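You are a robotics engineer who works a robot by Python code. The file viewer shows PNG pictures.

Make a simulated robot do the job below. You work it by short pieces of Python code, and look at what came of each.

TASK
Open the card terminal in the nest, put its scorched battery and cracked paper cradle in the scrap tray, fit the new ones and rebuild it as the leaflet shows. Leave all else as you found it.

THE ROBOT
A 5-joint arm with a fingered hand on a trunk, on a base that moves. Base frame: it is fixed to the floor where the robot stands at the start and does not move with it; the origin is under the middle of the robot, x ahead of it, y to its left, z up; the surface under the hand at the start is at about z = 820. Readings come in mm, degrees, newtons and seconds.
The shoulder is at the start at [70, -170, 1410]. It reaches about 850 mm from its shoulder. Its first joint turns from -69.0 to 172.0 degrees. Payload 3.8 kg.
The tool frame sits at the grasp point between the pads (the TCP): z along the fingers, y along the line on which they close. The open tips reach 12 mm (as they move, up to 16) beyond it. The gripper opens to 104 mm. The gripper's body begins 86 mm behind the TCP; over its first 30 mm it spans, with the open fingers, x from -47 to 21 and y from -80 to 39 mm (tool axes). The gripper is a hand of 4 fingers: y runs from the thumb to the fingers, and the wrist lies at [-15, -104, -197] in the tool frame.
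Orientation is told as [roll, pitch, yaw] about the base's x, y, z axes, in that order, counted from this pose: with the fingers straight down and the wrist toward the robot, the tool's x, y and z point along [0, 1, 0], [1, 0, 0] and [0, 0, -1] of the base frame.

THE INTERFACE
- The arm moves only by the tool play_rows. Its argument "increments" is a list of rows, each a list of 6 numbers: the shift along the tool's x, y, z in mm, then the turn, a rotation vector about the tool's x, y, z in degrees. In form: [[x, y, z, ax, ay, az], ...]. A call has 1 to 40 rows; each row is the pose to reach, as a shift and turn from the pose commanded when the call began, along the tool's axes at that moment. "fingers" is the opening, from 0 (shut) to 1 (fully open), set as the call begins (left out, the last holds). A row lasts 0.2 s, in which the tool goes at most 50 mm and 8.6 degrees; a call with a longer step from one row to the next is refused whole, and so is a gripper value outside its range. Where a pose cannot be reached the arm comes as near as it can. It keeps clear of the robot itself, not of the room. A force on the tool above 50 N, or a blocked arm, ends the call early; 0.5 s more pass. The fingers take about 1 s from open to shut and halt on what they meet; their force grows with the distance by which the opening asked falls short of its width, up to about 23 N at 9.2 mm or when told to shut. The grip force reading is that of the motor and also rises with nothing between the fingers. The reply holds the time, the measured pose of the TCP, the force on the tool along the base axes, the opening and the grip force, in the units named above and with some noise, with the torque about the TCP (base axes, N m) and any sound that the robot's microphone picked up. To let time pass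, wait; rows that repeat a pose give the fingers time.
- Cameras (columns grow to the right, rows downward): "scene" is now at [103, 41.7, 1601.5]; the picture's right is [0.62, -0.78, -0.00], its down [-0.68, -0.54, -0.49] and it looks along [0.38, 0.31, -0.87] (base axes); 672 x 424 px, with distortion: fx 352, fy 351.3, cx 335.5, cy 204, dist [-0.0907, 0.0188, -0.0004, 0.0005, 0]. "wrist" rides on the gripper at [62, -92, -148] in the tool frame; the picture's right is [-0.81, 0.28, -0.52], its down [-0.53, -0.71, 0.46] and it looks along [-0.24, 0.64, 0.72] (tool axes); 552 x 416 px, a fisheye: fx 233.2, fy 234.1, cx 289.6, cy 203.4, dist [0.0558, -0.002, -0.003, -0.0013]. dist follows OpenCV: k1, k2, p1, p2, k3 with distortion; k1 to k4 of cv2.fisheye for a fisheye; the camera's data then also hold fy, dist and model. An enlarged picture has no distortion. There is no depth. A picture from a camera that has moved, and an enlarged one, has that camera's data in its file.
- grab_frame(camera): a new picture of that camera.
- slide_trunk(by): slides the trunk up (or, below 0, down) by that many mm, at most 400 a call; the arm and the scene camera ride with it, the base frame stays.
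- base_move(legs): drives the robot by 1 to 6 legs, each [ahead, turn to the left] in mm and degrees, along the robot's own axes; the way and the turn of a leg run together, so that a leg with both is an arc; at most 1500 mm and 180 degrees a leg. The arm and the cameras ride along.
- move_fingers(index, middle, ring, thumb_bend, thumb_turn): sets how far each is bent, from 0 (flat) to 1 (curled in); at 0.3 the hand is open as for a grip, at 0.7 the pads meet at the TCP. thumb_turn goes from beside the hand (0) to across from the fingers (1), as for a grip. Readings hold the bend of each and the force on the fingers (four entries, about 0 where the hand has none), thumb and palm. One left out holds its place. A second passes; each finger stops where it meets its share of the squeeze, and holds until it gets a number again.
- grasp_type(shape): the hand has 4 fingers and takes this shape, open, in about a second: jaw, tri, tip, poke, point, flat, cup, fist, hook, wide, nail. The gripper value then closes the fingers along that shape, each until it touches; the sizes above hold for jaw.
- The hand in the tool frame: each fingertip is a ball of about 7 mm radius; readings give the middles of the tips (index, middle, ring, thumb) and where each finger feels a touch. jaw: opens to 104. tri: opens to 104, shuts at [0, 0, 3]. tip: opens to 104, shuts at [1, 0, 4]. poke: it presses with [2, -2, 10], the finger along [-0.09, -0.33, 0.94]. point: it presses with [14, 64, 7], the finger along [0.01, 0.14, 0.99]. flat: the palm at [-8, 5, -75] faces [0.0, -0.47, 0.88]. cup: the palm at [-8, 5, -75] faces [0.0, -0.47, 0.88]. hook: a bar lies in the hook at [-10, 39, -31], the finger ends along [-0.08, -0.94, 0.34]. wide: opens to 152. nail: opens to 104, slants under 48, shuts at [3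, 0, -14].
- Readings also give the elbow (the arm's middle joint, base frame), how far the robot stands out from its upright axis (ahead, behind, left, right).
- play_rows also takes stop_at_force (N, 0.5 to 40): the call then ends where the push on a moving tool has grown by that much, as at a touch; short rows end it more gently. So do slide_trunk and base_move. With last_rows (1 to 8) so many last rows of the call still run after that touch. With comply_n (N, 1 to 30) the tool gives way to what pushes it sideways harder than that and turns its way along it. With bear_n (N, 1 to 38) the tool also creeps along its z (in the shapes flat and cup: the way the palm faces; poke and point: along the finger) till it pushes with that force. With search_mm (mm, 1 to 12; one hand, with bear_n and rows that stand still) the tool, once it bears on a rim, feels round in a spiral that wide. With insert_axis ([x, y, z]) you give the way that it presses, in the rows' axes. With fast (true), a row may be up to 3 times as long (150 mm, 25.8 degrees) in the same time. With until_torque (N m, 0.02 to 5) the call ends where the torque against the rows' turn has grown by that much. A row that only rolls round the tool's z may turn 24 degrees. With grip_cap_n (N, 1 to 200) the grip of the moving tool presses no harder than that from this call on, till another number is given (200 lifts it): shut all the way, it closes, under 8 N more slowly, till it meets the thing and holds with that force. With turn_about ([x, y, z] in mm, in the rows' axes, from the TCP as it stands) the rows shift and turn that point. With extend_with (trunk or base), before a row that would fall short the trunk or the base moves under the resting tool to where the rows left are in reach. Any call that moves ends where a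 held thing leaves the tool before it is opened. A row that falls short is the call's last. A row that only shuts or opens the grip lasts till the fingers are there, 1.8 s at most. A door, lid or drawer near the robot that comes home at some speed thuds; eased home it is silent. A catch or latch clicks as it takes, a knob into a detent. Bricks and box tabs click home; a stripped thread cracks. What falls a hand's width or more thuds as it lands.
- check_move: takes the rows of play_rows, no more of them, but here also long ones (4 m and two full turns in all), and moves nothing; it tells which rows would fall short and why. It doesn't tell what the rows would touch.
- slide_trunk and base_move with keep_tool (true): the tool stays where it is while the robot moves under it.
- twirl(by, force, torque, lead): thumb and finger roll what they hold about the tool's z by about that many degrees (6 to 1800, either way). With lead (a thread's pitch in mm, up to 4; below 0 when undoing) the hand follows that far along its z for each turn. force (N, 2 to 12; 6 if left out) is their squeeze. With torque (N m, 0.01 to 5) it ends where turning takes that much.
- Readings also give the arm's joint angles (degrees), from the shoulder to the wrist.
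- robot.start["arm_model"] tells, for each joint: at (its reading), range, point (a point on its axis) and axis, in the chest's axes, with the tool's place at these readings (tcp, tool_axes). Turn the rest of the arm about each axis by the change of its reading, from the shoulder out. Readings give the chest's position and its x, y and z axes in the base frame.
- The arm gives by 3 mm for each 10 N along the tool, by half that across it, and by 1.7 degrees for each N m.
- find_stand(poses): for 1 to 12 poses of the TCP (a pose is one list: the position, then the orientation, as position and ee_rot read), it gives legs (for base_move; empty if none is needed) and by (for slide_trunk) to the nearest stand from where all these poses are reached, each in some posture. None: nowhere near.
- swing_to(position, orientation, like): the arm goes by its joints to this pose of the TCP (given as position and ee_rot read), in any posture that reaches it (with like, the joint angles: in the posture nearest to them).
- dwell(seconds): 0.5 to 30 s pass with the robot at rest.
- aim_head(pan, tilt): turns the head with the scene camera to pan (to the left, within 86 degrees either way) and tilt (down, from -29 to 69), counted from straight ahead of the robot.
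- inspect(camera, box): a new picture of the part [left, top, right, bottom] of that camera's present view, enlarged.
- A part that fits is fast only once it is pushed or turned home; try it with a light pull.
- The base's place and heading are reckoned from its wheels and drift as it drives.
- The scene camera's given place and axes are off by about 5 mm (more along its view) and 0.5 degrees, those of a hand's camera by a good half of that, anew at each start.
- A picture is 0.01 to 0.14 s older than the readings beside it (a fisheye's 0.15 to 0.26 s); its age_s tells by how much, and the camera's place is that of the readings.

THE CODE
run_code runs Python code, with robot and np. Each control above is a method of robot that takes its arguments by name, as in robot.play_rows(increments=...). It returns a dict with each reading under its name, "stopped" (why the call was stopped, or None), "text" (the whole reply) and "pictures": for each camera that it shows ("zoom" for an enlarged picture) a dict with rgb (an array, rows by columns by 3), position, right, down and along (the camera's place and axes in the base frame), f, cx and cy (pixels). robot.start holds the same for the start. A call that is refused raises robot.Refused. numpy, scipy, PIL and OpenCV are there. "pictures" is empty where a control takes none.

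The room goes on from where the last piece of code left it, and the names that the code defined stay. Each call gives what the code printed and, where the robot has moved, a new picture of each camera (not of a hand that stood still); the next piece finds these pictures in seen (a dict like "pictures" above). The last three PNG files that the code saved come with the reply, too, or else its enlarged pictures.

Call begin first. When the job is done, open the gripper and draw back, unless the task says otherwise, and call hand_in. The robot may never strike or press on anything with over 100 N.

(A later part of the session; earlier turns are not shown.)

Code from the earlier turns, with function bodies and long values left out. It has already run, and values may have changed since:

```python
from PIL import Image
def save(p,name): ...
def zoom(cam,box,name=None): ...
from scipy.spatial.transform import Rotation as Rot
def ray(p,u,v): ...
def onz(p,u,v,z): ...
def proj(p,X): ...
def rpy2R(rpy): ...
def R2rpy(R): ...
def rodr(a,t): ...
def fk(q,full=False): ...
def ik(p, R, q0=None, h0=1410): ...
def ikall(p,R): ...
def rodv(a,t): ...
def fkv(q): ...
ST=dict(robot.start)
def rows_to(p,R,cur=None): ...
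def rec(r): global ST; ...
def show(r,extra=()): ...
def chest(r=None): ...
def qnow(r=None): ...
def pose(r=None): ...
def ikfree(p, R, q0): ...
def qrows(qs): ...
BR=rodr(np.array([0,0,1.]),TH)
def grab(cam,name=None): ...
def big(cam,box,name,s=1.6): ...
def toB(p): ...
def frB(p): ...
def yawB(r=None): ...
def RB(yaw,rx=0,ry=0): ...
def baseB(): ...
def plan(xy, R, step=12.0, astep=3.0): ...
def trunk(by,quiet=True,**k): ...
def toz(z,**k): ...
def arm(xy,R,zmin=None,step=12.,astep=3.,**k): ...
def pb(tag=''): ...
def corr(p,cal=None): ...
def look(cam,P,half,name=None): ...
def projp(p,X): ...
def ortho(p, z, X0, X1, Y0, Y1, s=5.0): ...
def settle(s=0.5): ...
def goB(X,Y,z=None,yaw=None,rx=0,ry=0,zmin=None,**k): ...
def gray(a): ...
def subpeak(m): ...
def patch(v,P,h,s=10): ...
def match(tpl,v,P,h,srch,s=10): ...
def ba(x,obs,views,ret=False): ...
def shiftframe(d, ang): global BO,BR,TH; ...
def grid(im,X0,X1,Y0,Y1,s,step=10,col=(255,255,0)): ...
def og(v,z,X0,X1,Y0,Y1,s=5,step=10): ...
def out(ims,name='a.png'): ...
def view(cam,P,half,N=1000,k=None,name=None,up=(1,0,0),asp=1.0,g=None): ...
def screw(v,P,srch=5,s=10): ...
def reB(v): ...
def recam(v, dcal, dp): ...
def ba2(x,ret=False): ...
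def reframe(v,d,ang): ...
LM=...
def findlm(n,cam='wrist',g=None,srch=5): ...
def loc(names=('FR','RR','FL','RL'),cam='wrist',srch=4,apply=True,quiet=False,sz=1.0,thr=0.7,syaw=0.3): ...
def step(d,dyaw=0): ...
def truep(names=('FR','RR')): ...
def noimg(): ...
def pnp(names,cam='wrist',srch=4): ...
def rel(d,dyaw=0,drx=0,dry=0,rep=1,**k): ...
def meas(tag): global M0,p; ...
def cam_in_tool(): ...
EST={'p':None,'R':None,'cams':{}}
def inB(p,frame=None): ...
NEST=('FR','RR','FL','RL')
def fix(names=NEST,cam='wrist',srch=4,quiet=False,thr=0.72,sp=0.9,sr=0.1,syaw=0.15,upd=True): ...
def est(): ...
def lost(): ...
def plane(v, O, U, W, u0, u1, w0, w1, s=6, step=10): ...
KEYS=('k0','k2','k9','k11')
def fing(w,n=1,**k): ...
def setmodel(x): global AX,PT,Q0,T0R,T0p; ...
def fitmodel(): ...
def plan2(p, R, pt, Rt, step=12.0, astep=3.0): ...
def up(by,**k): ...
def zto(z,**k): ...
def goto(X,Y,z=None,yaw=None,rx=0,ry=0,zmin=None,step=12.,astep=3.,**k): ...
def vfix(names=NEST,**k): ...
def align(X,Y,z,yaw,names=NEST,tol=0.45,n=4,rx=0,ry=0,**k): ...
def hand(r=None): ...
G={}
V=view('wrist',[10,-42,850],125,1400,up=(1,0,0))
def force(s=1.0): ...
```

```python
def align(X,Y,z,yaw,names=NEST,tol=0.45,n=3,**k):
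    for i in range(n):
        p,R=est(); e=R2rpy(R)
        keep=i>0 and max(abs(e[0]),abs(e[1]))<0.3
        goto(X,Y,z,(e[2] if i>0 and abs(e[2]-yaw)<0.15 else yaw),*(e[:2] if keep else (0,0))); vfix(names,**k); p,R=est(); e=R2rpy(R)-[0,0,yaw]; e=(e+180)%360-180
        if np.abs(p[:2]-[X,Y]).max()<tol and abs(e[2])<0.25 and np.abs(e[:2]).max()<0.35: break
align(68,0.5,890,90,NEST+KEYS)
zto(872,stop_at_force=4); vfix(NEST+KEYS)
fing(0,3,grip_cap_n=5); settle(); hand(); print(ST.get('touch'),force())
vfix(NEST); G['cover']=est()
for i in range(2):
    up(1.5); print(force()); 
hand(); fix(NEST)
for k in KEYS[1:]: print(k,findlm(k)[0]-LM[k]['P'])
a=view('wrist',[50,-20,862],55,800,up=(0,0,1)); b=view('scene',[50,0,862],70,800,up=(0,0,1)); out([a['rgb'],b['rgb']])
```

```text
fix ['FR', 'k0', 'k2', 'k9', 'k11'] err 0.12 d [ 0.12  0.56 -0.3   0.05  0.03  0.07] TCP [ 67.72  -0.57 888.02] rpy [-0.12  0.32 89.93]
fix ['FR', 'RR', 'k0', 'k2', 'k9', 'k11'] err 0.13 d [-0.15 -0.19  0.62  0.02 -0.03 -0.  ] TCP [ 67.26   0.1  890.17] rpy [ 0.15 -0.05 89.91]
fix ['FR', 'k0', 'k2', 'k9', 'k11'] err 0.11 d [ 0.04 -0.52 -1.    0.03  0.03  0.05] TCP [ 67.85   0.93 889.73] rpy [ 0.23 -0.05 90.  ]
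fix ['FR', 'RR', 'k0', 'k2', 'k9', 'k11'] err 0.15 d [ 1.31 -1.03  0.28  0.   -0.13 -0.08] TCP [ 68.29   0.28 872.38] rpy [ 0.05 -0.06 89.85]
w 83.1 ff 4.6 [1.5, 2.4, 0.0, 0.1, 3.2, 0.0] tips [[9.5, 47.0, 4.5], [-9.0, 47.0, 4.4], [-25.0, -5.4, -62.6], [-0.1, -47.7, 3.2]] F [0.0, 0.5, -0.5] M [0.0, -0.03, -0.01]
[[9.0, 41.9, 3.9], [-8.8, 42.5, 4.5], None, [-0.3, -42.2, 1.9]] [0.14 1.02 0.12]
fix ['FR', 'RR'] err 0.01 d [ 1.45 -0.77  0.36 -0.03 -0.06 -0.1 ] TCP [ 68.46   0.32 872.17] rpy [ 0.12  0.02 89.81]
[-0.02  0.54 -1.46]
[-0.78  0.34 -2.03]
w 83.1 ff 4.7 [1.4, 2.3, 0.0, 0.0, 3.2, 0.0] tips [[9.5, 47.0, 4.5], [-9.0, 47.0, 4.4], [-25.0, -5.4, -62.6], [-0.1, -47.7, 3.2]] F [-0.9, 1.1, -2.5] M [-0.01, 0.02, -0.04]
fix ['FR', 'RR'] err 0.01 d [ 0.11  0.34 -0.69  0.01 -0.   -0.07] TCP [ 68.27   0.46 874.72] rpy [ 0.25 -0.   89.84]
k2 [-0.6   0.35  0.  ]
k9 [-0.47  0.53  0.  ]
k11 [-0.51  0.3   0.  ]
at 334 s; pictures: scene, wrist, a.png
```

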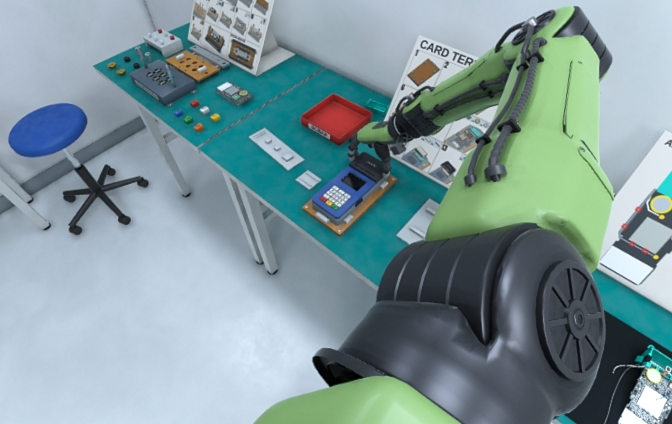

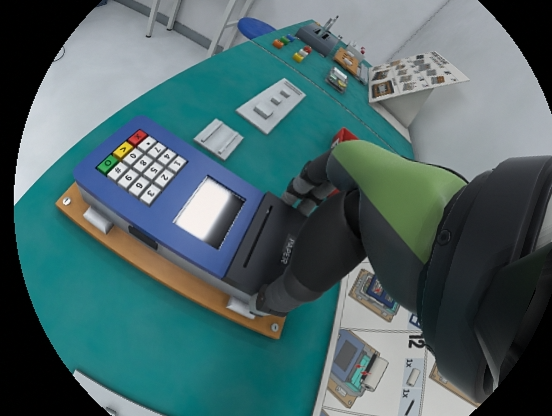

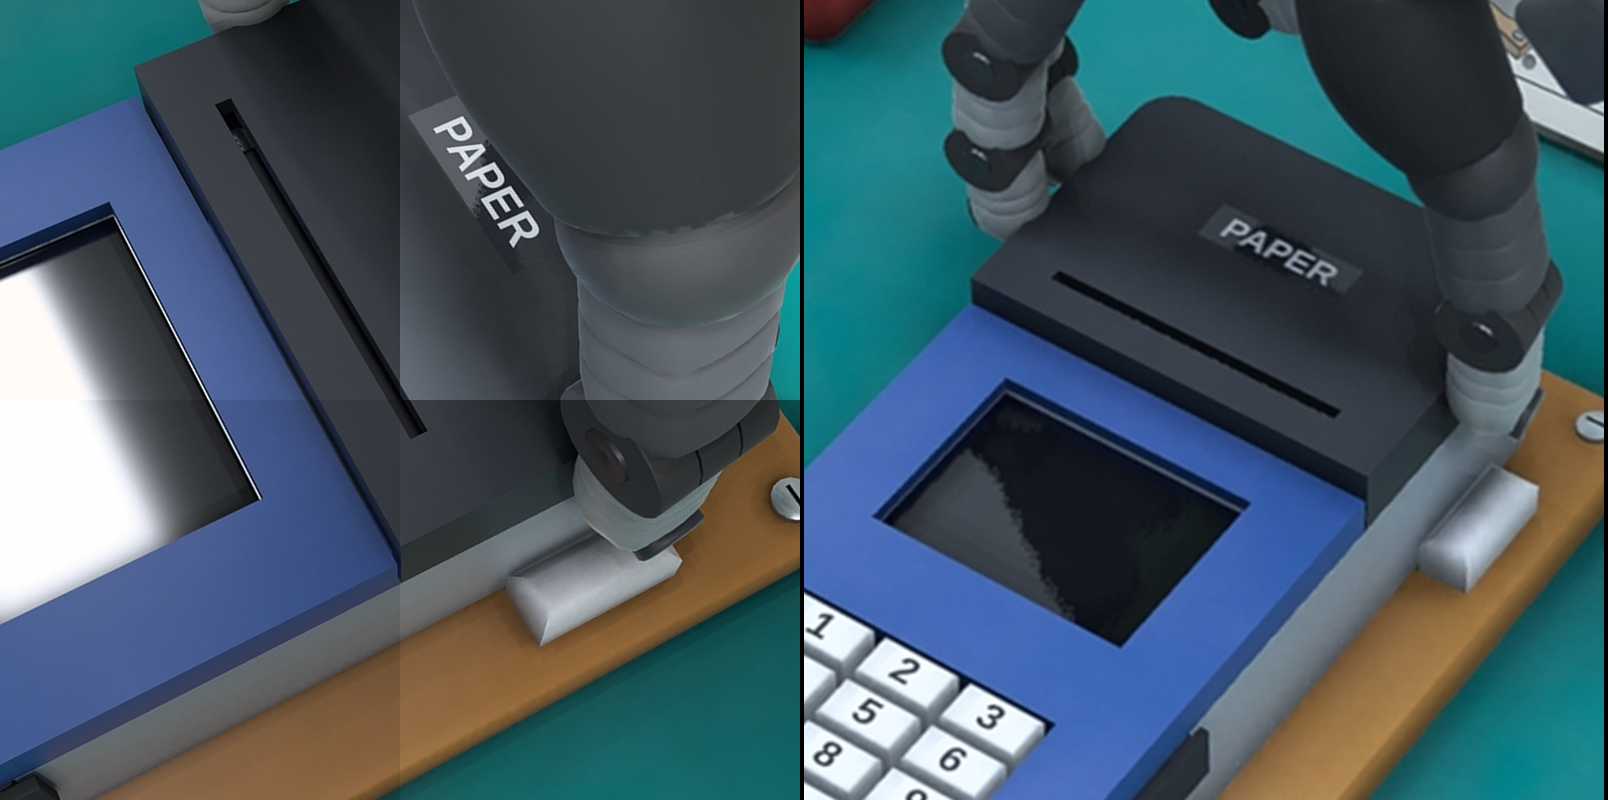

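```python
def moment(n=4):
    M=[];F=[]
    for i in range(n): r=settle(); M.append(r['moment']); F.append(r.get('mean force',r['contact_force']))
    return np.mean(F,0)@BR,np.mean(M,0)@BR*1000
up(-2.5); print(force())
fing(0,3,grip_cap_n=18); hand(); print(ST.get('touch')); vfix(NEST); print(moment(6))
def tilt(drx,dry,pivot,dzfix=True,**k):
    p,R=est(); Rd=Rot.from_euler('xyz',[drx,dry,0],degrees=True).as_matrix(); pt=Rd@(p-pivot)+pivot
    rows,dz=plan2(p,R,pt,Rd@R,astep=0.5); return pt,Rd@R,rows,dz
for a in (-1,-2,-3,1):
    pt,Rt,rows,dz=tilt(0,a,np.array([38,0,858.])); print(a,pt-est()[0],dz[-1])
for a in (-1,1):
    pt,Rt,rows,dz=tilt(a,0,est()[0]); print('rx',a,dz[-1])
noimg()
```

```text
[ 0.16  1.1  -0.19]
w 81.7 ff 18.0 [7.6, 8.4, 0.0, 0.0, 14.6, 0.1] tips [[9.2, 46.7, 4.4], [-8.8, 46.5, 3.9], [-25.1, -5.7, -64.8], [0.5, -46.6, 3.6]] F [-1.0, 1.5, -0.6] M [0.01, 0.02, -0.03]
[[9.3, 41.8, 4.7], [-9.3, 42.6, 3.8], None, [-0.5, -42.4, 2.4]]
fix ['FR', 'RR'] err 0.01 d [ 0.03 -0.29 -0.37 -0.01  0.01 -0.1 ] TCP [ 68.08   0.48 872.65] rpy [ 0.15 -0.03 89.82]
(array([-0.41,  1.24, -0.46]), array([25.05,  9.72, -6.67]))
-1 [-0.26  0.    0.52] -1.5612596394936418
-2 [-0.53  0.    1.04] -2.991370316633777
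-3 [-0.81 -0.    1.55] -4.2906652385879624
1 [ 0.25  0.   -0.53] 1.692711403134183
rx -1 0.026939929997013223
rx 1 -0.15873661395033878
at 340 s; pictures: scene, wrist, a.png
```

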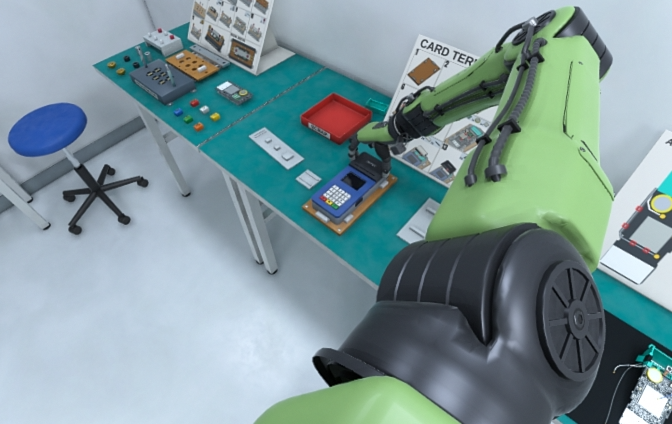

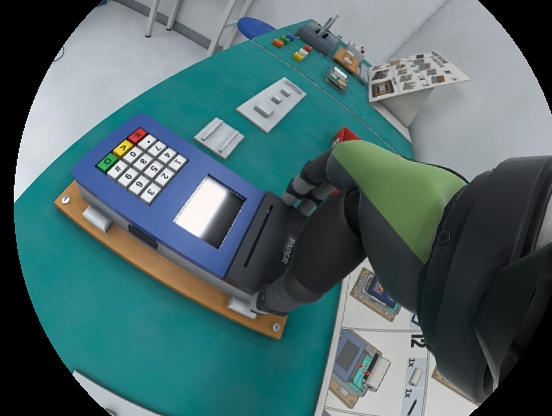

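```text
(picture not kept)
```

```python
def dotilt(drx,dry,pivot,extra=0.):
    pt,Rt,rows,dz=tilt(drx,dry,np.array(pivot,float)); p=est()[0]; need=pt[2]-p[2]-dz[-1]+extra
    if need<0: pass
    r=robot.play_rows(increments=rows+[rows[-1]])
    (show if r['stopped'] or any(s in r['text'] for s in ('reach','sound','click','thud','heard','left the')) else rec)(r)
    EST['p']=np.r_[pt[:2],p[2]+dz[-1]]; EST['R']=Rt
    m1=moment(2); up(need); return m1,moment(3)
for i in range(3):
    print(dotilt(0,-1,[38,0,858])); hand()
fix(NEST)
for k in KEYS[1:]: print(k,findlm(k)[0]-LM[k]['P'])
V=view('wrist',[60,-42,850],70,1000,up=(1,0,0))
b=view('scene',[60,0,862],70,800,up=(0,0,1))
out([plane(V,[0,-42,0],[1,0,0],[0,0,1],0,110,820,885,7),b['rgb']])
```

```text
((array([ 1.11, -0.01,  3.31]), array([ 25.21, -34.12, -35.  ])), (array([ 1.3 ,  1.55, -2.49]), array([ 23.57,  -0.17, -16.67])))
w 80.5 ff 17.8 [8.1, 9.0, 0.0, 0.0, 15.6, 0.0] tips [[8.8, 46.9, 3.7], [-8.8, 46.5, 3.9], [-25.1, -5.7, -64.8], [-0.2, -46.7, 2.8]] F [0.7, 2.0, -2.2] M [0.05, 0.0, -0.01]
((array([0.61, 1.33, 0.24]), array([ 60.08,  -3.97, -15.  ])), (array([ 1.09,  2.84, -1.96]), array([48.62,  9.55,  3.33])))
w 80.7 ff 18.1 [8.6, 9.4, 0.0, 0.0, 15.2, 0.1] tips [[8.8, 46.9, 3.7], [-8.8, 46.5, 3.9], [-25.1, -5.7, -64.8], [-0.2, -46.7, 2.8]] F [1.5, 3.6, -2.4] M [0.08, 0.01, 0.04]
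((array([0.85, 2.59, 0.52]), array([19.78, -2.97, 20.  ])), (array([ 1.38,  3.1 , -2.88]), array([59.18, 34.93, 20.  ])))
w 80.9 ff 18.0 [8.7, 9.5, 0.0, 0.0, 15.1, 0.0] tips [[8.0, 48.0, 3.7], [-9.2, 47.0, 3.4], [-25.1, -5.7, -64.8], [-0.2, -46.7, 2.8]] F [1.2, 2.5, -2.8] M [0.04, 0.05, 0.04]
fix ['FR', 'RR'] err 0.00 d [-0.1   0.14 -0.28  0.    0.01 -0.01] TCP [ 67.66  -0.13 873.27] rpy [-2.92  0.01 89.79]
k2 [-0.52 -0.12  0.  ]
k9 [-0.54  0.24  0.  ]
k11 [-0.51 -0.01  0.  ]
at 352 s; pictures: scene, wrist, a.png
```

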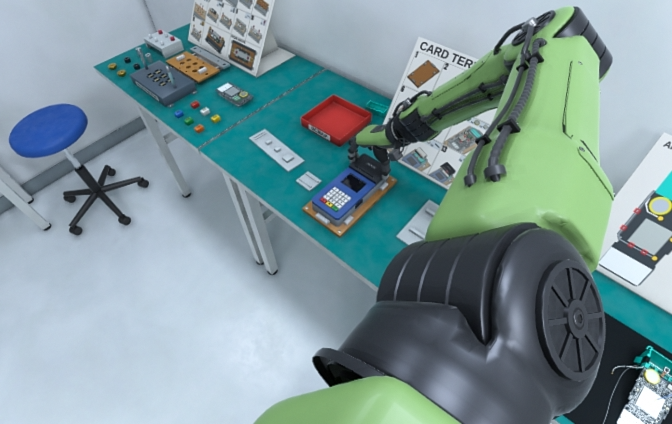

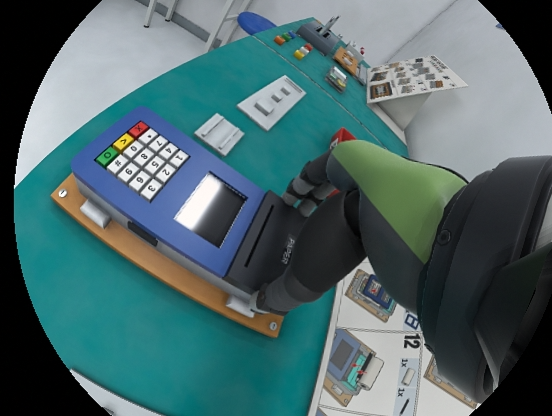

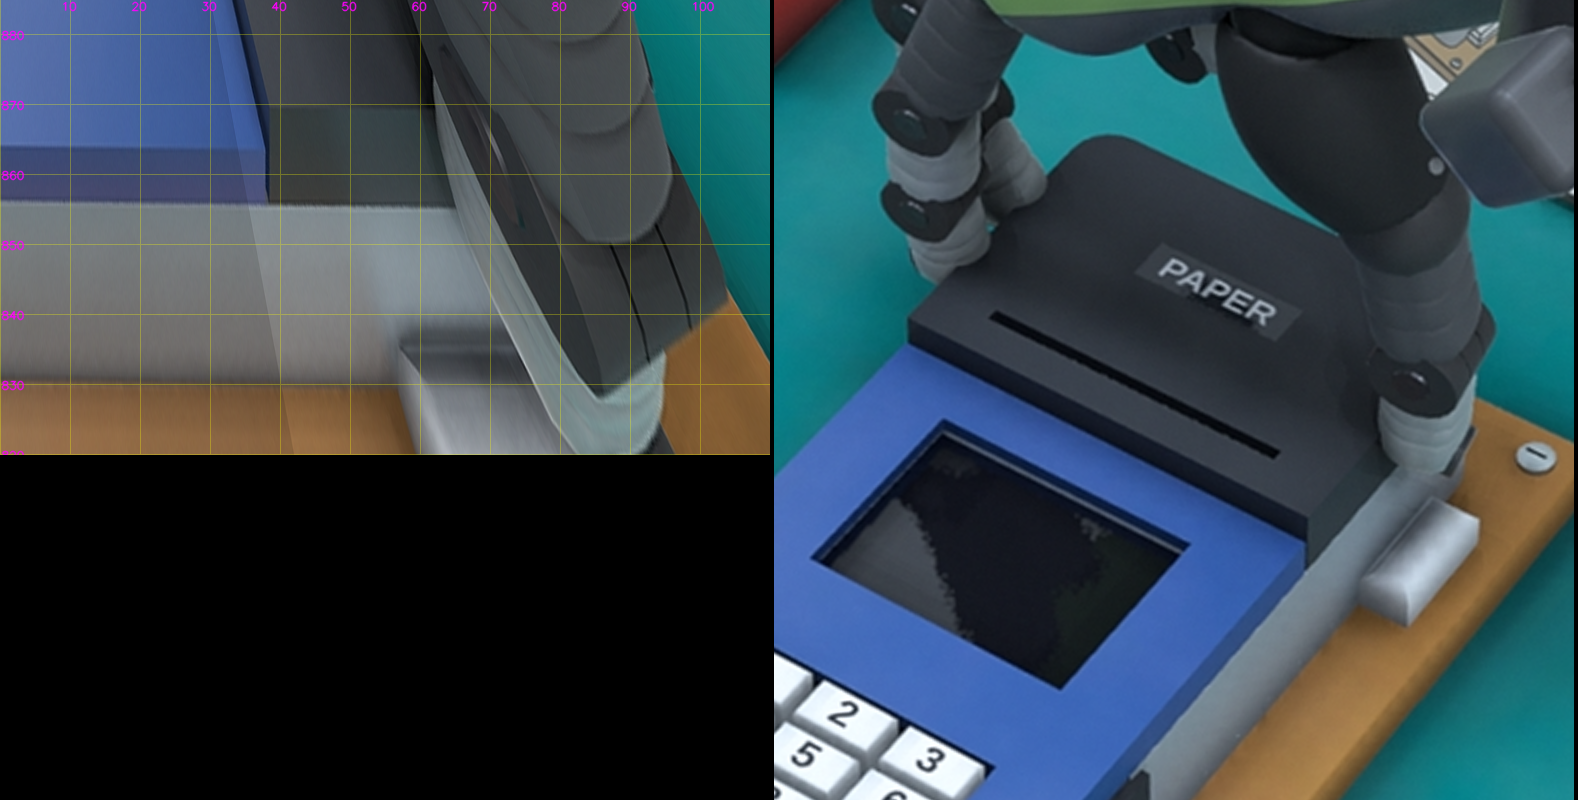

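```python
up(-1.0)
for i in range(3):
    pt,Rt,rows,dz=tilt(0,1,np.array([38,0,858.])); p=est()[0]; need=pt[2]-p[2]-dz[-1]
    if i==0: up(need/2); need=need/2
    rec(robot.play_rows(increments=rows+[rows[-1]])); EST['p']=np.r_[pt[:2],est()[0][2]+dz[-1]]; EST['R']=Rt; up(need); print(force())
vfix(NEST)
def nudge(dx,dy,dz=0,dyaw=0,**k):
    p,R=est(); Rt=Rot.from_euler('z',dyaw,degrees=True).as_matrix()@R; rows,d=plan2(p,R,p+[dx,dy,0],Rt)
    need=dz-d[-1]
    if need>0.5: up(need); need=0
    r=robot.play_rows(increments=rows+[rows[-1]],**k)
    (show if r['stopped'] or any(s in r['text'] for s in ('reach','sound','click','thud','heard','left the')) else rec)(r)
    if EST['p'] is not None: EST['p']=EST['p']+[dx,dy,d[-1]]; EST['R']=Rt
    if need<-0.5: up(need)
nudge(1.2,0.6); print(force())
nudge(1.0,0); print(force()); hand(); vfix(NEST); noimg()
```

```text
[-0.14  2.98 -1.38]
[-0.72  1.86  0.65]
[-0.92  1.05  1.54]
fix ['FR', 'RR'] err 0.01 d [ 0.38 -0.18 -0.88 -0.01 -0.02 -0.04] TCP [ 68.51   0.49 872.19] rpy [-0.07 -0.2  89.94]
[-1.4   0.8  -0.09]
[-2.72  1.74 -0.9 ]
w 79.3 ff 18.1 [8.0, 8.7, 0.0, 0.0, 15.1, 0.0] tips [[9.2, 45.4, 3.7], [-8.1, 46.3, 3.5], [-25.1, -5.7, -64.8], [-0.2, -46.7, 2.8]] F [-3.0, 0.9, -1.0] M [0.05, 0.04, 0.03]
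fix ['FR', 'RR'] err 0.01 d [-0.03 -0.64 -0.46 -0.03 -0.01  0.06] TCP [ 69.61   0.56 872.67] rpy [-0.11 -0.2  89.94]
at 365 s; pictures: scene, wrist, a.png
```

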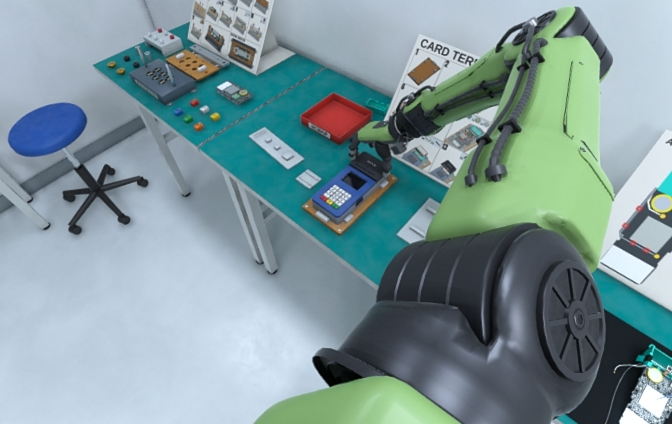

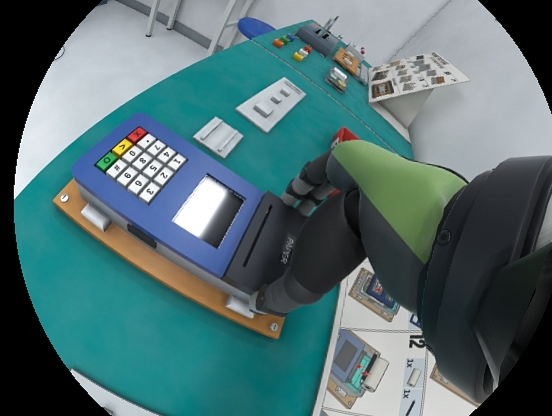

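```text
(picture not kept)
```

```python
nudge(1.3,0.7); print(force())
nudge(1.0,0); print(force())
def keyshift():
    fix(NEST,quiet=True); return est()[0],np.array([(findlm(k)[0]-LM[k]['P'])[:2] for k in KEYS[1:]]).ravel()
print(keyshift())
for i in range(4):
    up(1); f=force(); print(f,keyshift())
    if f[2]>-1 and i>1: break
hand()
a=view('wrist',[50,-20,862],55,700,up=(0,0,1)); b=view('scene',[50,0,862],70,700,up=(0,0,1)); out([a['rgb'],b['rgb']])
```

```text
[-3.38  1.7  -2.  ]
[-4.93  1.14 -0.47]
(array([ 70.58,   1.08, 872.42]), array([ 0.52, -0.39,  0.52, -0.29,  0.56, -0.37]))
t 368.6 pos [598.9, 200.3, 872.6] rot [0.1, -0.1, 98.6] F [-3.3, -0.5, 0.6] w 78.9 h 1278.6 q [-53.1, 96.9, 78.0, 10.3, 99.3] stop None
   !! heard: pop
[-3.14  0.21  0.61] (array([ 72.66,   1.25, 873.45]), array([ 0.51, -0.47,  0.51, -0.37,  0.53, -0.47]))
[-1.93  1.03 -0.13] (array([ 72.89,   1.22, 874.42]), array([ 0.6 , -0.46,  0.64, -0.39,  0.61, -0.45]))
[-1.62 -0.35 -0.4 ] (array([ 72.82,   1.28, 875.12]), array([ 0.53, -0.44,  0.46, -0.32,  0.53, -0.46]))
w 79.8 ff 17.6 [7.6, 7.7, 0.0, 0.1, 15.6, 0.0] tips [[8.0, 44.4, 4.2], [-9.0, 45.5, 4.0], [-25.1, -5.7, -64.8], [0.2, -48.0, 2.9]] F [-1.0, 0.1, -0.2] M [-0.02, 0.03, 0.02]
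at 373 s; pictures: scene, wrist, a.png
```

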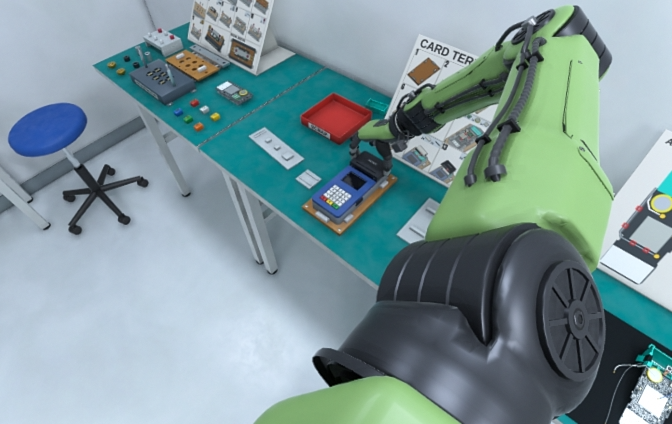

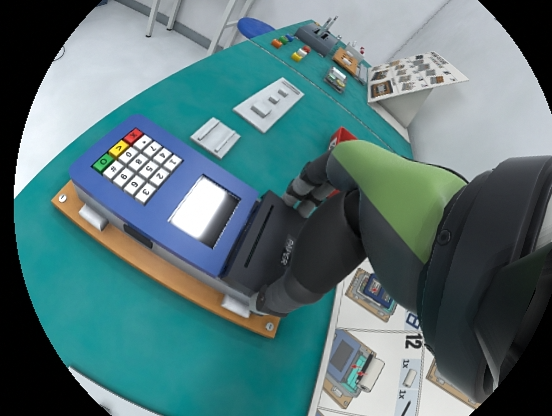

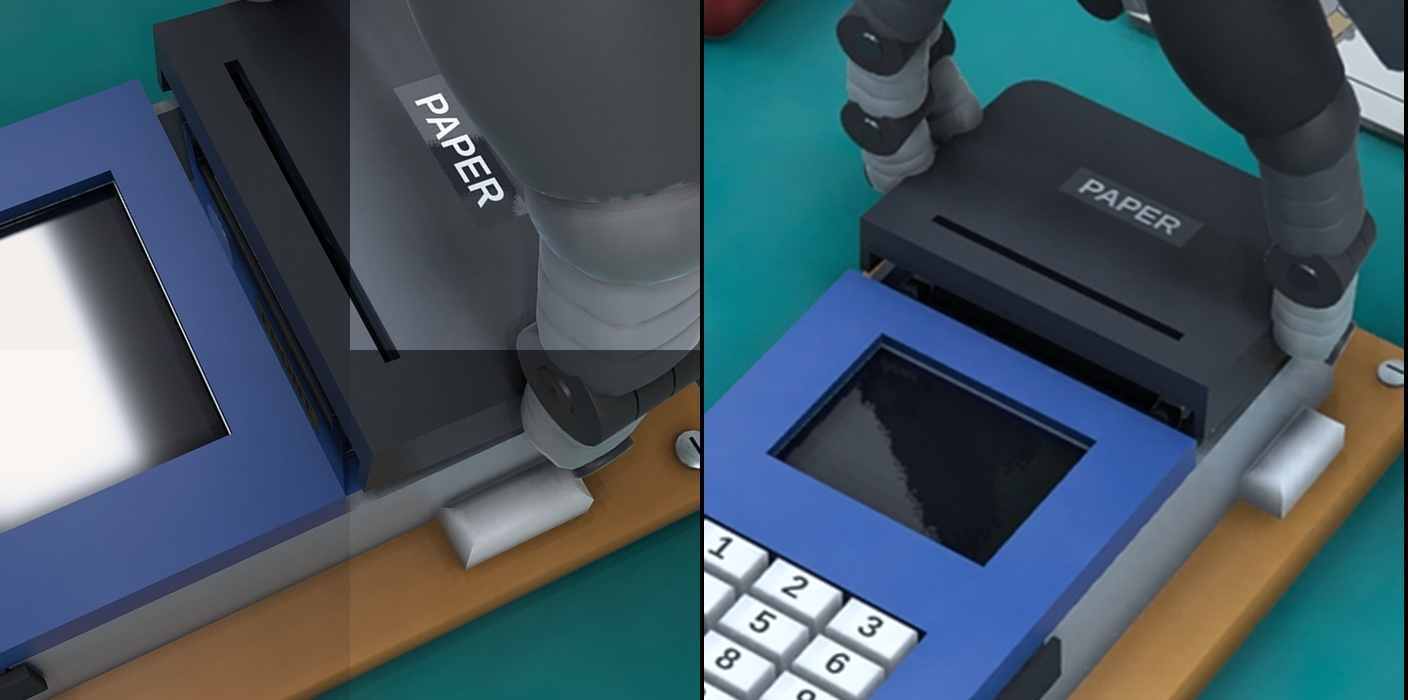

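```python
nudge(-2.5,-0.3); print(force())
up(4); print(force()); up(8); print(force()); up(25); print(force()); hand(); print(ST.get('touch'))
vfix(NEST)
a=view('wrist',[60,0,880],75,800,up=(0,0,1)); b=view('scene',[60,0,880],80,800,up=(0,0,1)); out([a['rgb'],b['rgb']])
```

```text
[-0.   -0.07 -0.05]
[ 0.15  0.18 -0.42]
[-0.02  0.1  -0.35]
[-0.18  0.08 -0.02]
w 80.6 ff 18.2 [7.4, 8.1, 0.1, 0.0, 15.5, 0.0] tips [[9.8, 46.0, 4.6], [-9.0, 45.5, 4.0], [-25.1, -5.7, -64.8], [1.0, -48.6, 2.7]] F [-0.6, 0.4, -0.7] M [0.0, 0.0, 0.0]
[[8.8, 41.1, 4.9], [-8.8, 41.2, 4.1], None, [0.3, -42.6, 1.6]]
fix ['FR', 'RR'] err 0.00 d [ 0.35  0.5  -0.16  0.02 -0.02  0.02] TCP [ 70.43   0.24 912.37] rpy [-0.05 -0.08 89.91]
at 381 s; pictures: scene, wrist, a.png
```

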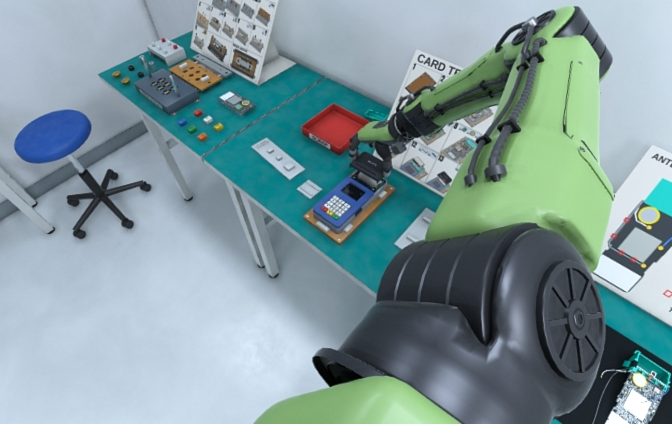

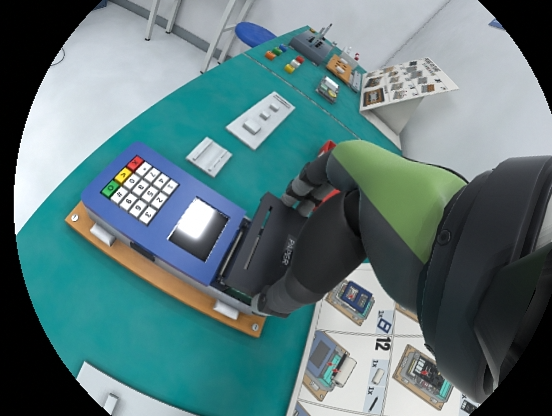

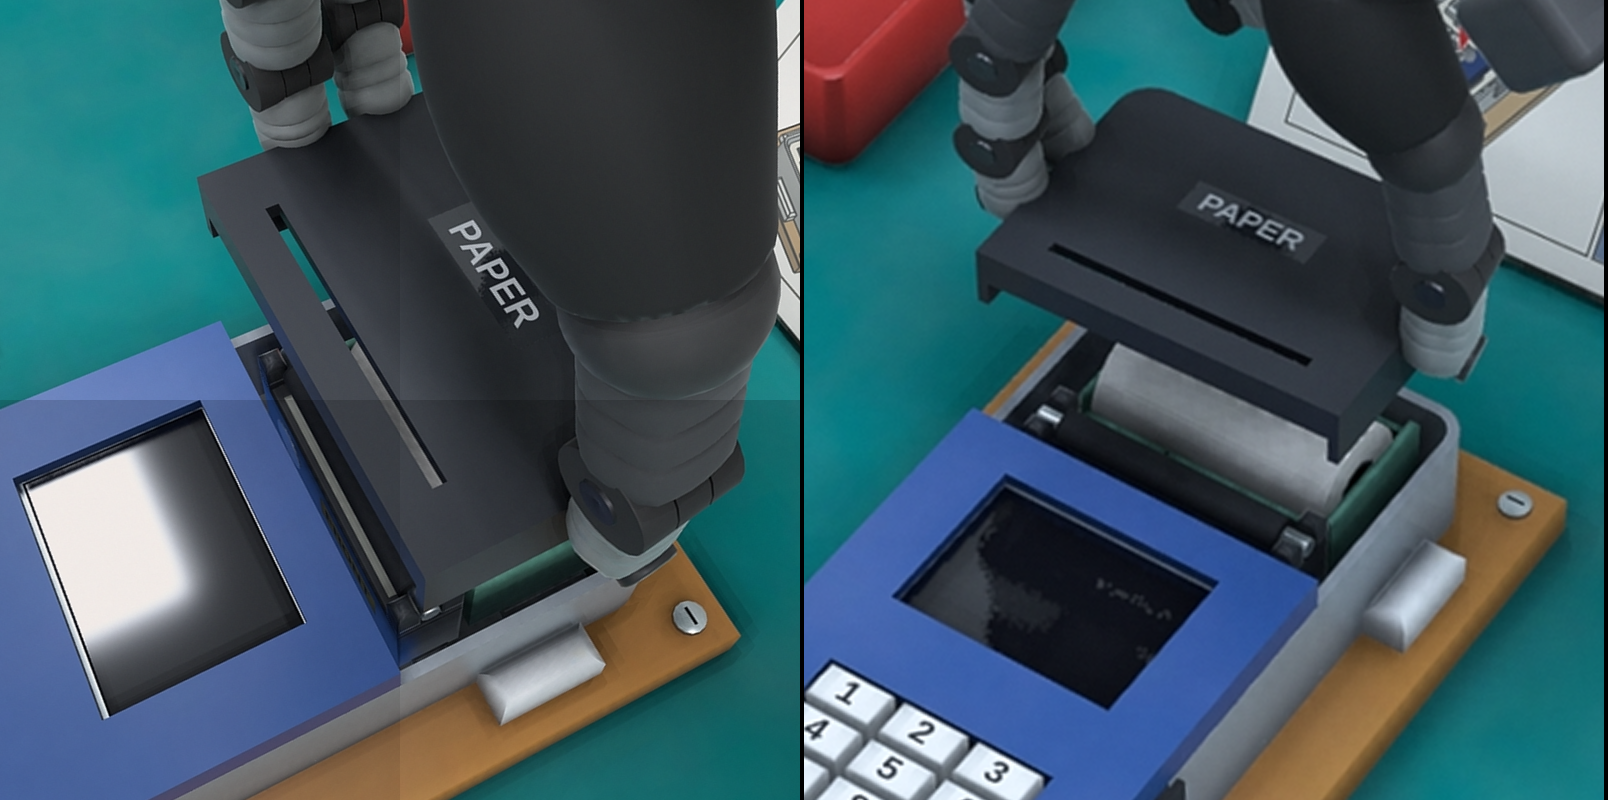

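```python
goto(62,150,912,90,step=10); zto(852); settle(); hand()
r=up(-18,stop_at_force=3); print(est()[0],force()); 
a=view('wrist',[60,150,830],70,700,up=(0,0,1)); b=view('scene',[60,150,830],80,700,up=(0,0,1)); out([a['rgb'],b['rgb']])
```

```text
w 80.8 ff 18.4 [7.7, 8.6, 0.0, 0.0, 16.2, 0.0] tips [[8.5, 45.7, 5.5], [-8.6, 45.9, 4.1], [-25.1, -5.7, -64.8], [0.4, -47.8, 3.0]] F [-0.4, 0.3, -0.5] M [0.03, 0.03, 0.0]
t 390.9 pos [565.7, 346.2, 838.7] rot [0.5, 0.1, 98.8] F [-0.3, 0.2, 1.7] w 80.5 h 1094.3 q [-53.9, 122.2, 62.1, 26.4, 124.8] stop the force on the tool changed by as much as was asked; the commanded pose is now the measured one
[ 62.  150.  837.8] [-0.15 -0.18  1.71]
at 392 s; pictures: scene, wrist, a.png
```

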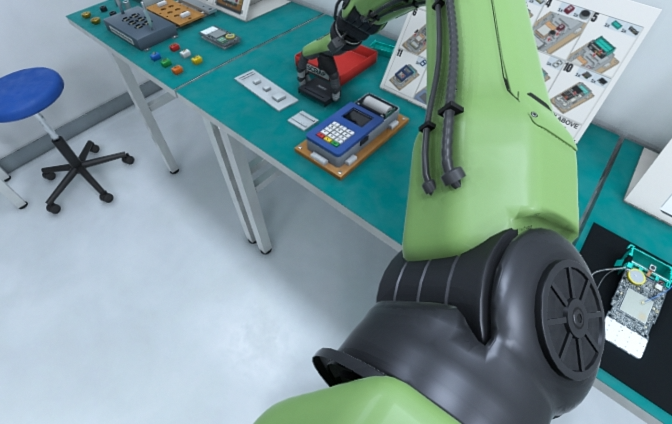

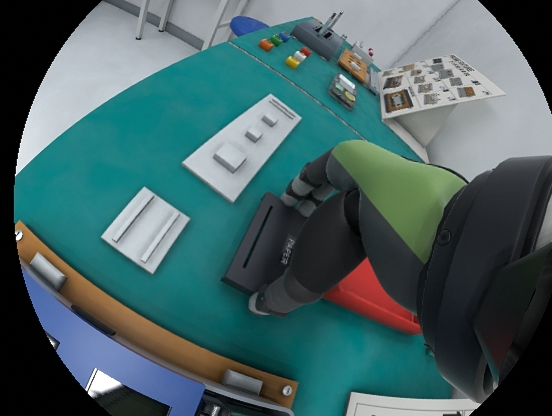

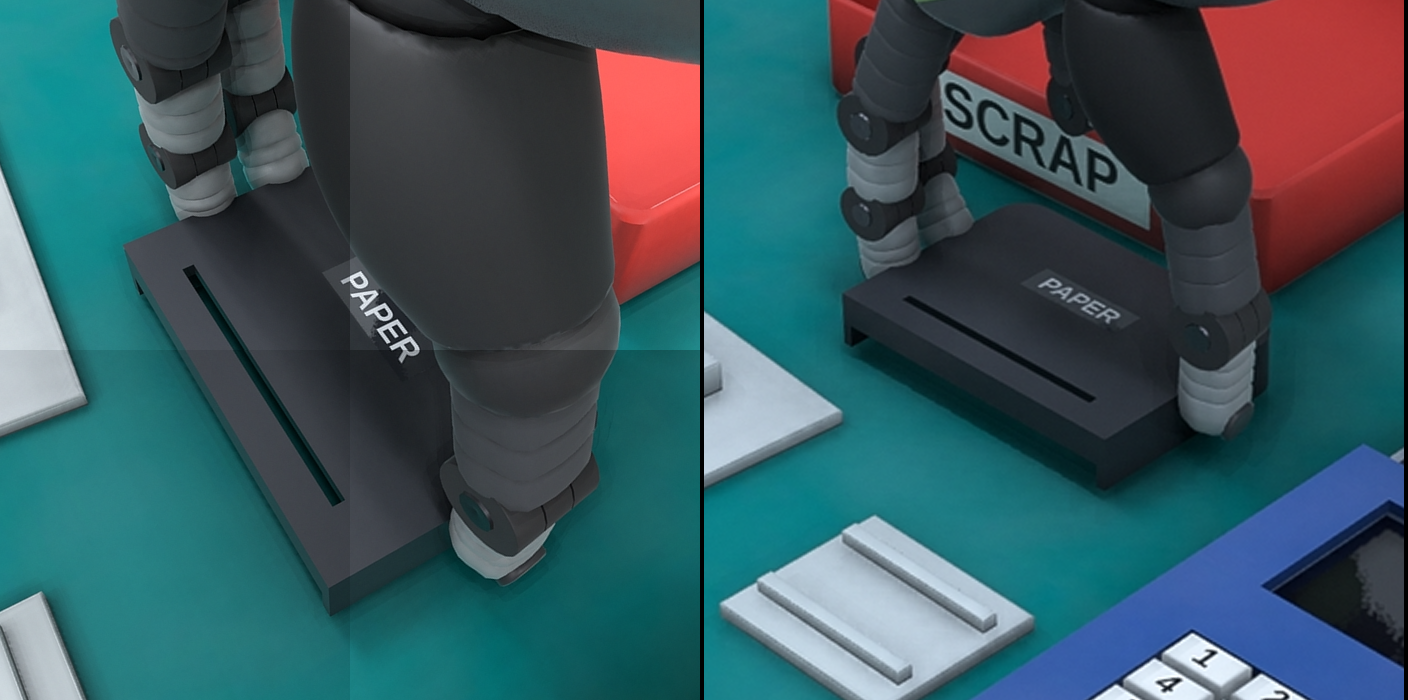

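```python
vfix(NEST); G['cover_tab']=est()
fing(1,3); up(60); settle()
goto(130,70,940,90); vfix(NEST)
P1=view('wrist',[65,0,855],62,1100)
CV=view('wrist',[62,150,830],62,800)
goto(130,-30,930,90); vfix(NEST)
P2=view('wrist',[65,0,855],62,1100)
out([og(P1,858,30,105,-50,50,9,5),P2['rgb'][150:950]])
```

```text
fix ['FL', 'RL'] err 0.01 d [-0.03 -0.14 -0.47 -0.    0.    0.04] TCP [ 60.26 150.37 839.08] rpy [ 0.6   0.09 90.11]
fix ['RR', 'RL'] err 0.03 d [ 0.87 -0.1  -0.83 -0.02 -0.04  0.09] TCP [129.89  69.87 941.07] rpy [-0.32  0.28 90.  ]
fix ['FR', 'RR', 'RL'] err 0.04 d [0.24 1.23 0.31 0.02 0.03 0.01] TCP [128.75 -28.72 930.32] rpy [ 0.04 -0.25 89.99]
at 409 s; pictures: scene, wrist
```

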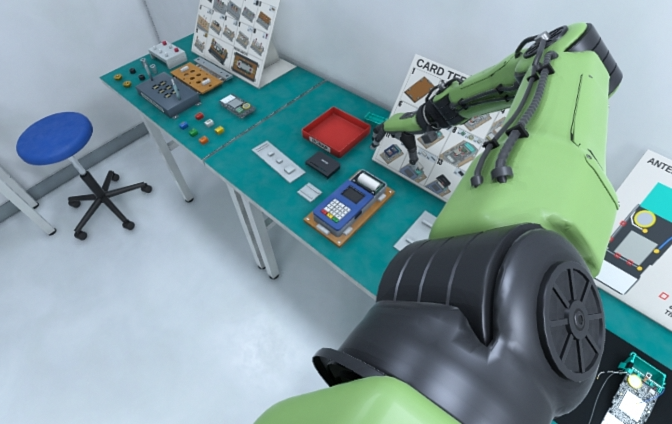

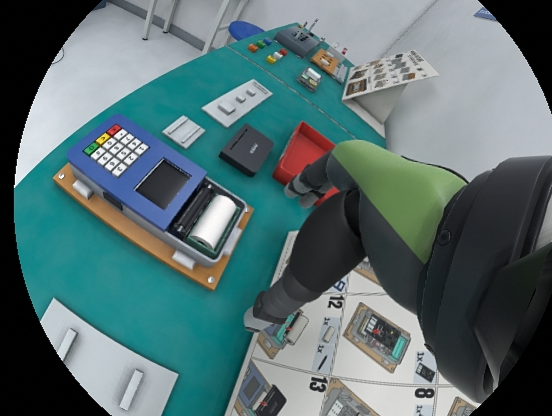

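View /workdir/runs/start0/a.png

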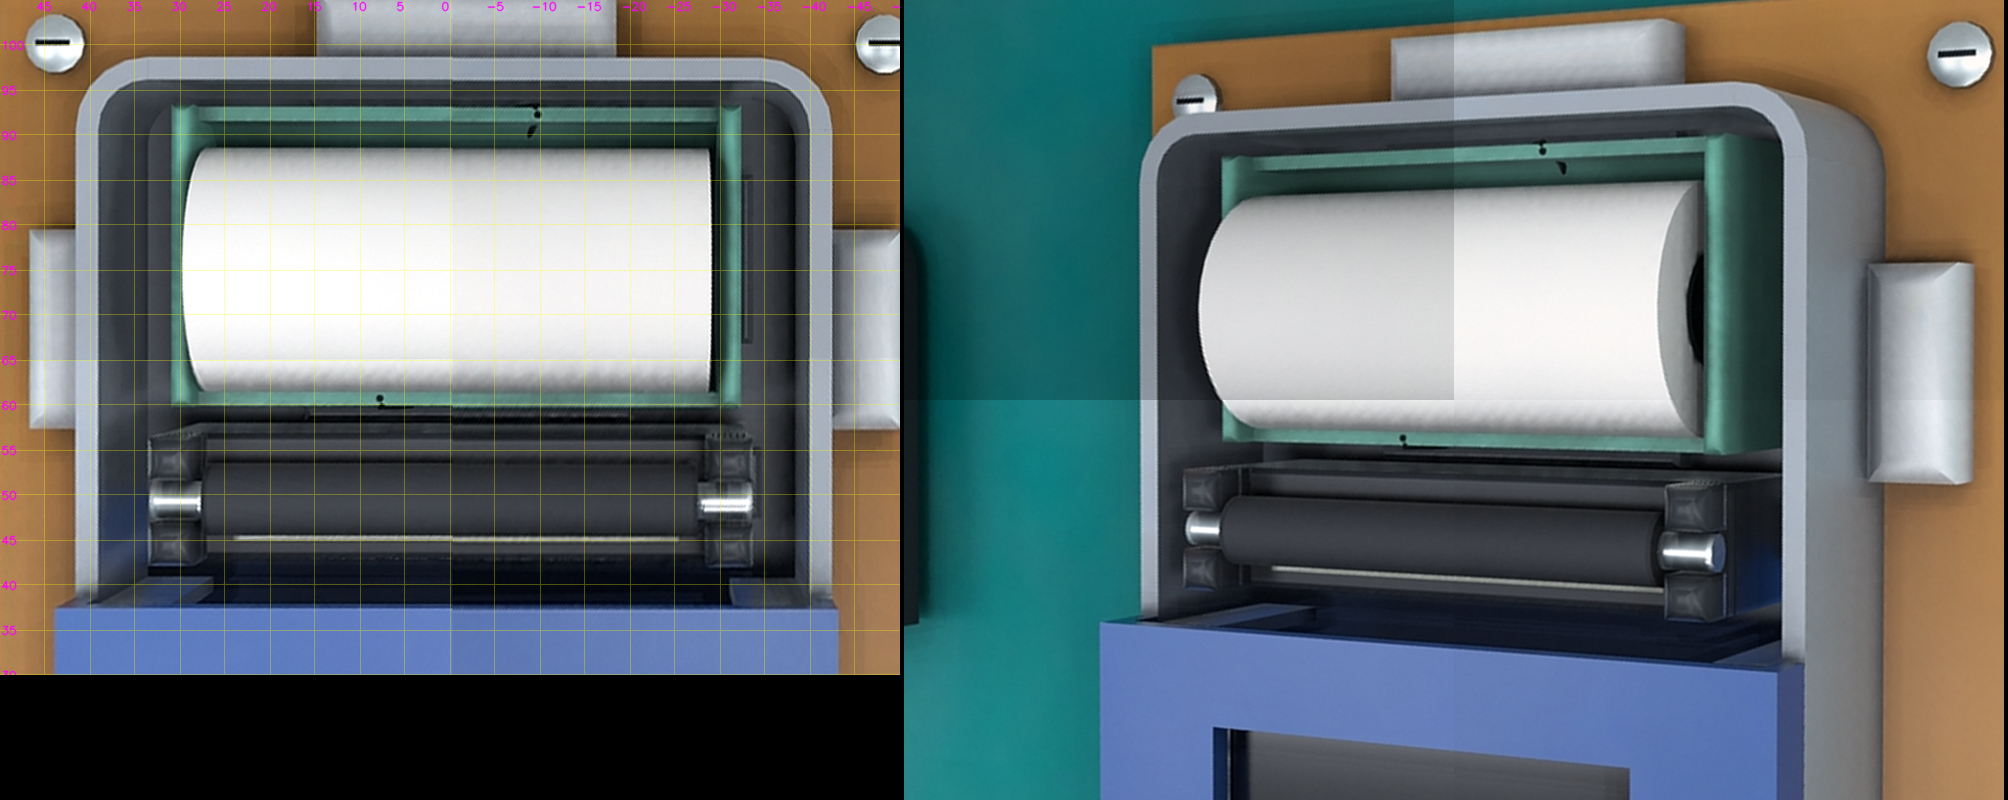

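```python
import itertools,os
_cnt=itertools.count()
def out(ims,name=None):
    name=name or 'o%d.png'%next(_cnt)
    H=max(i.shape[0] for i in ims); Image.fromarray(np.hstack([np.pad(i,((0,H-i.shape[0]),(0,4),(0,0))) for i in ims])).save(name); print(name)
def tri(*a):
    # (view,(X,Y,z0)) ...
    A=np.zeros((3,3)); b=np.zeros(3); L=[]
    for v,P in a:
        d=np.array(P,float)-v['position']; d/=np.linalg.norm(d); M=np.eye(3)-np.outer(d,d); A+=M; b+=M@v['position']; L.append((M,v['position']))
    X=np.linalg.solve(A,b); return np.r_[X,max(np.linalg.norm(M@(X-o)) for M,o in L)]
print(P1['position'],P2['position'])
out([og(P2,858,30,105,-50,50,9,5),og(CV,837.5,20,105,100,200,6,10)])
```

```text
[  71.85  -22.3  1090.59] [  71.65 -122.29 1079.33]
o0.png
at 409 s; pictures: o0.png
```

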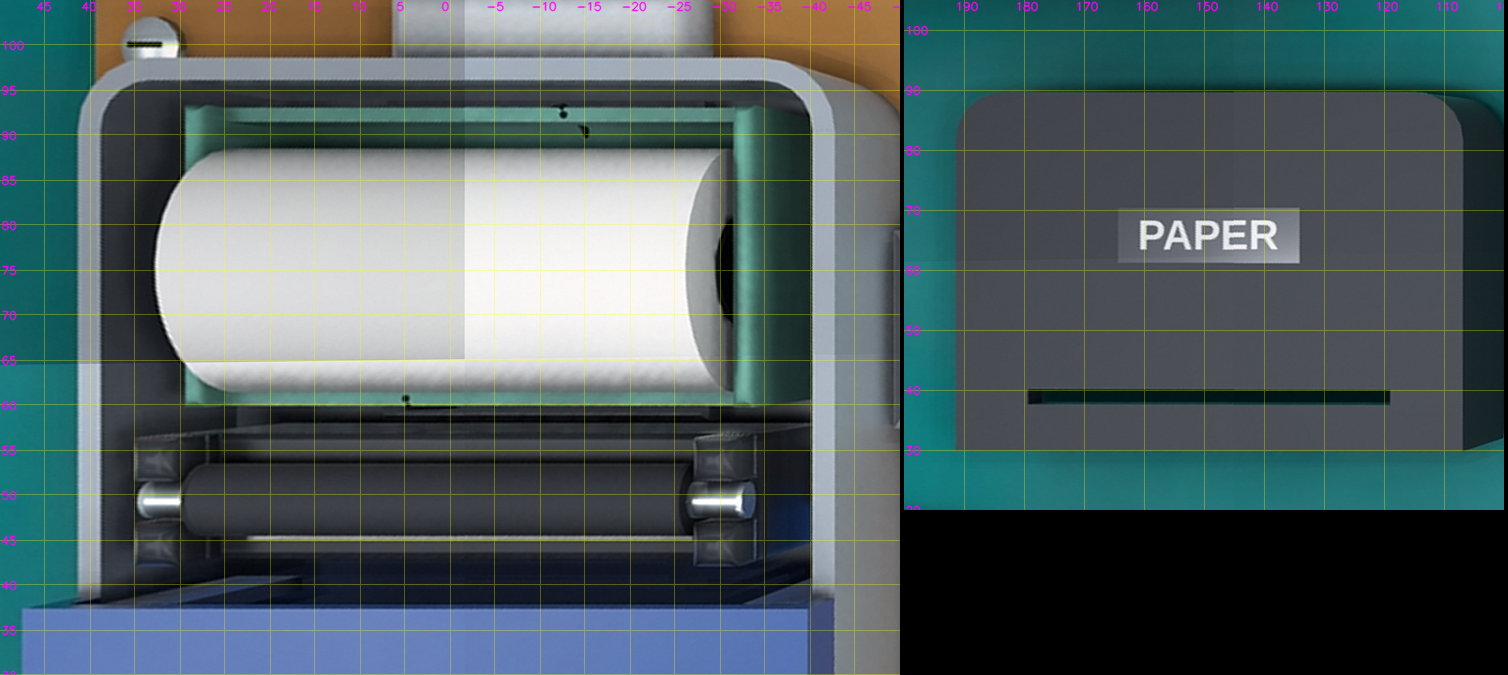

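```python
f=lambda px,py:(105-py/9,50-px/9,858)
for n,a,b in [('rear wall top',(538,114),(563,114)),('front wall top',(380,398),(406,398)),('roll L top',(182,270),(155,270)),('roll R top',(711,270),(686,270)),('cradle L outer',(172,120),(186,120)),('cradle R inner',(719,250),(734,250)),('rim L',(76,300),(78,300)),('shaft L',(152,500),(138,500)),('blue rear L',(55,608),(22,608))]:
    print(n,tri((P1,f(*a)),(P2,f(*b))))
```

```text
rear wall top [ 92.9   -9.44 851.71   0.02]
front wall top [ 60.46   8.62 851.51   0.  ]
roll L top [ 74.91  28.37 864.29   0.01]
roll R top [ 74.91 -28.83 864.     0.  ]
cradle L outer [ 91.97  31.67 854.59   0.01]
cradle R inner [ 77.31 -30.01 854.23   0.  ]
rim L [ 71.67  41.69 857.52   0.  ]
shaft L [ 49.77  32.32 861.3    0.01]
blue rear L [ 38.59  41.73 865.6    0.02]
at 409 s; pictures: none, as the robot has not moved
```

```python
align(-30,0,890,90,NEST)
zto(868.5,stop_at_force=4); vfix(NEST)
fing(0,3,grip_cap_n=14); settle(); hand(); print(ST.get('touch'),force())
vfix(NEST); G['top']=est(); print(keyshift())
a=view('wrist',[-30,0,860],80,700,up=(0,0,1)); b=view('scene',[-30,0,860],90,700,up=(0,0,1)); out([a['rgb'],b['rgb']])
```

```text
fix ['FR', 'RR', 'FL'] err 0.04 d [-0.64  0.24 -0.29 -0.06 -0.04  0.07] TCP [-27.99  -1.43 889.16] rpy [ 0.1  -0.03 89.98]
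fix ['FR', 'RR', 'FL'] err 0.01 d [ 0.32 -0.32  0.42 -0.01 -0.03  0.01] TCP [-30.6   -0.22 890.34] rpy [ 0.05  0.01 89.95]
fix ['FR', 'RR', 'FL'] err 0.02 d [ 0.34 -0.07  0.4  -0.   -0.03  0.  ] TCP [-30.61  -0.2  890.34] rpy [ 0.05  0.01 89.95]
fix ['FR', 'RR', 'FL'] err 0.02 d [ 1.21 -1.07 -0.35 -0.03 -0.03  0.04] TCP [-30.34   1.11 868.66] rpy [ 0.05 -0.03 89.97]
w 82.6 ff 13.8 [2.3, 7.3, 0.1, 0.0, 12.9, 0.1] tips [[7.9, 50.3, 5.8], [-7.8, 48.2, 3.4], [-25.3, -5.6, -62.9], [-0.1, -44.9, 3.2]] F [1.0, -3.1, 2.1] M [-0.03, -0.02, 0.06]
[[8.4, 44.6, 4.2], [-7.9, 44.5, 4.0], None, [0.2, -39.8, 3.8]] [ 0.27 -3.61  2.95]
fix ['FR', 'RR', 'FL'] err 0.02 d [-0.97 -0.1  -0.17 -0.04  0.    0.02] TCP [-30.38  -0.64 868.25] rpy [ 0.12  0.08 90.06]
(array([-30.39,  -0.63, 868.25]), array([0.47, 0.5 , 0.43, 0.56, 0.45, 0.51]))
o1.png
at 423 s; pictures: scene, wrist, o1.png
```

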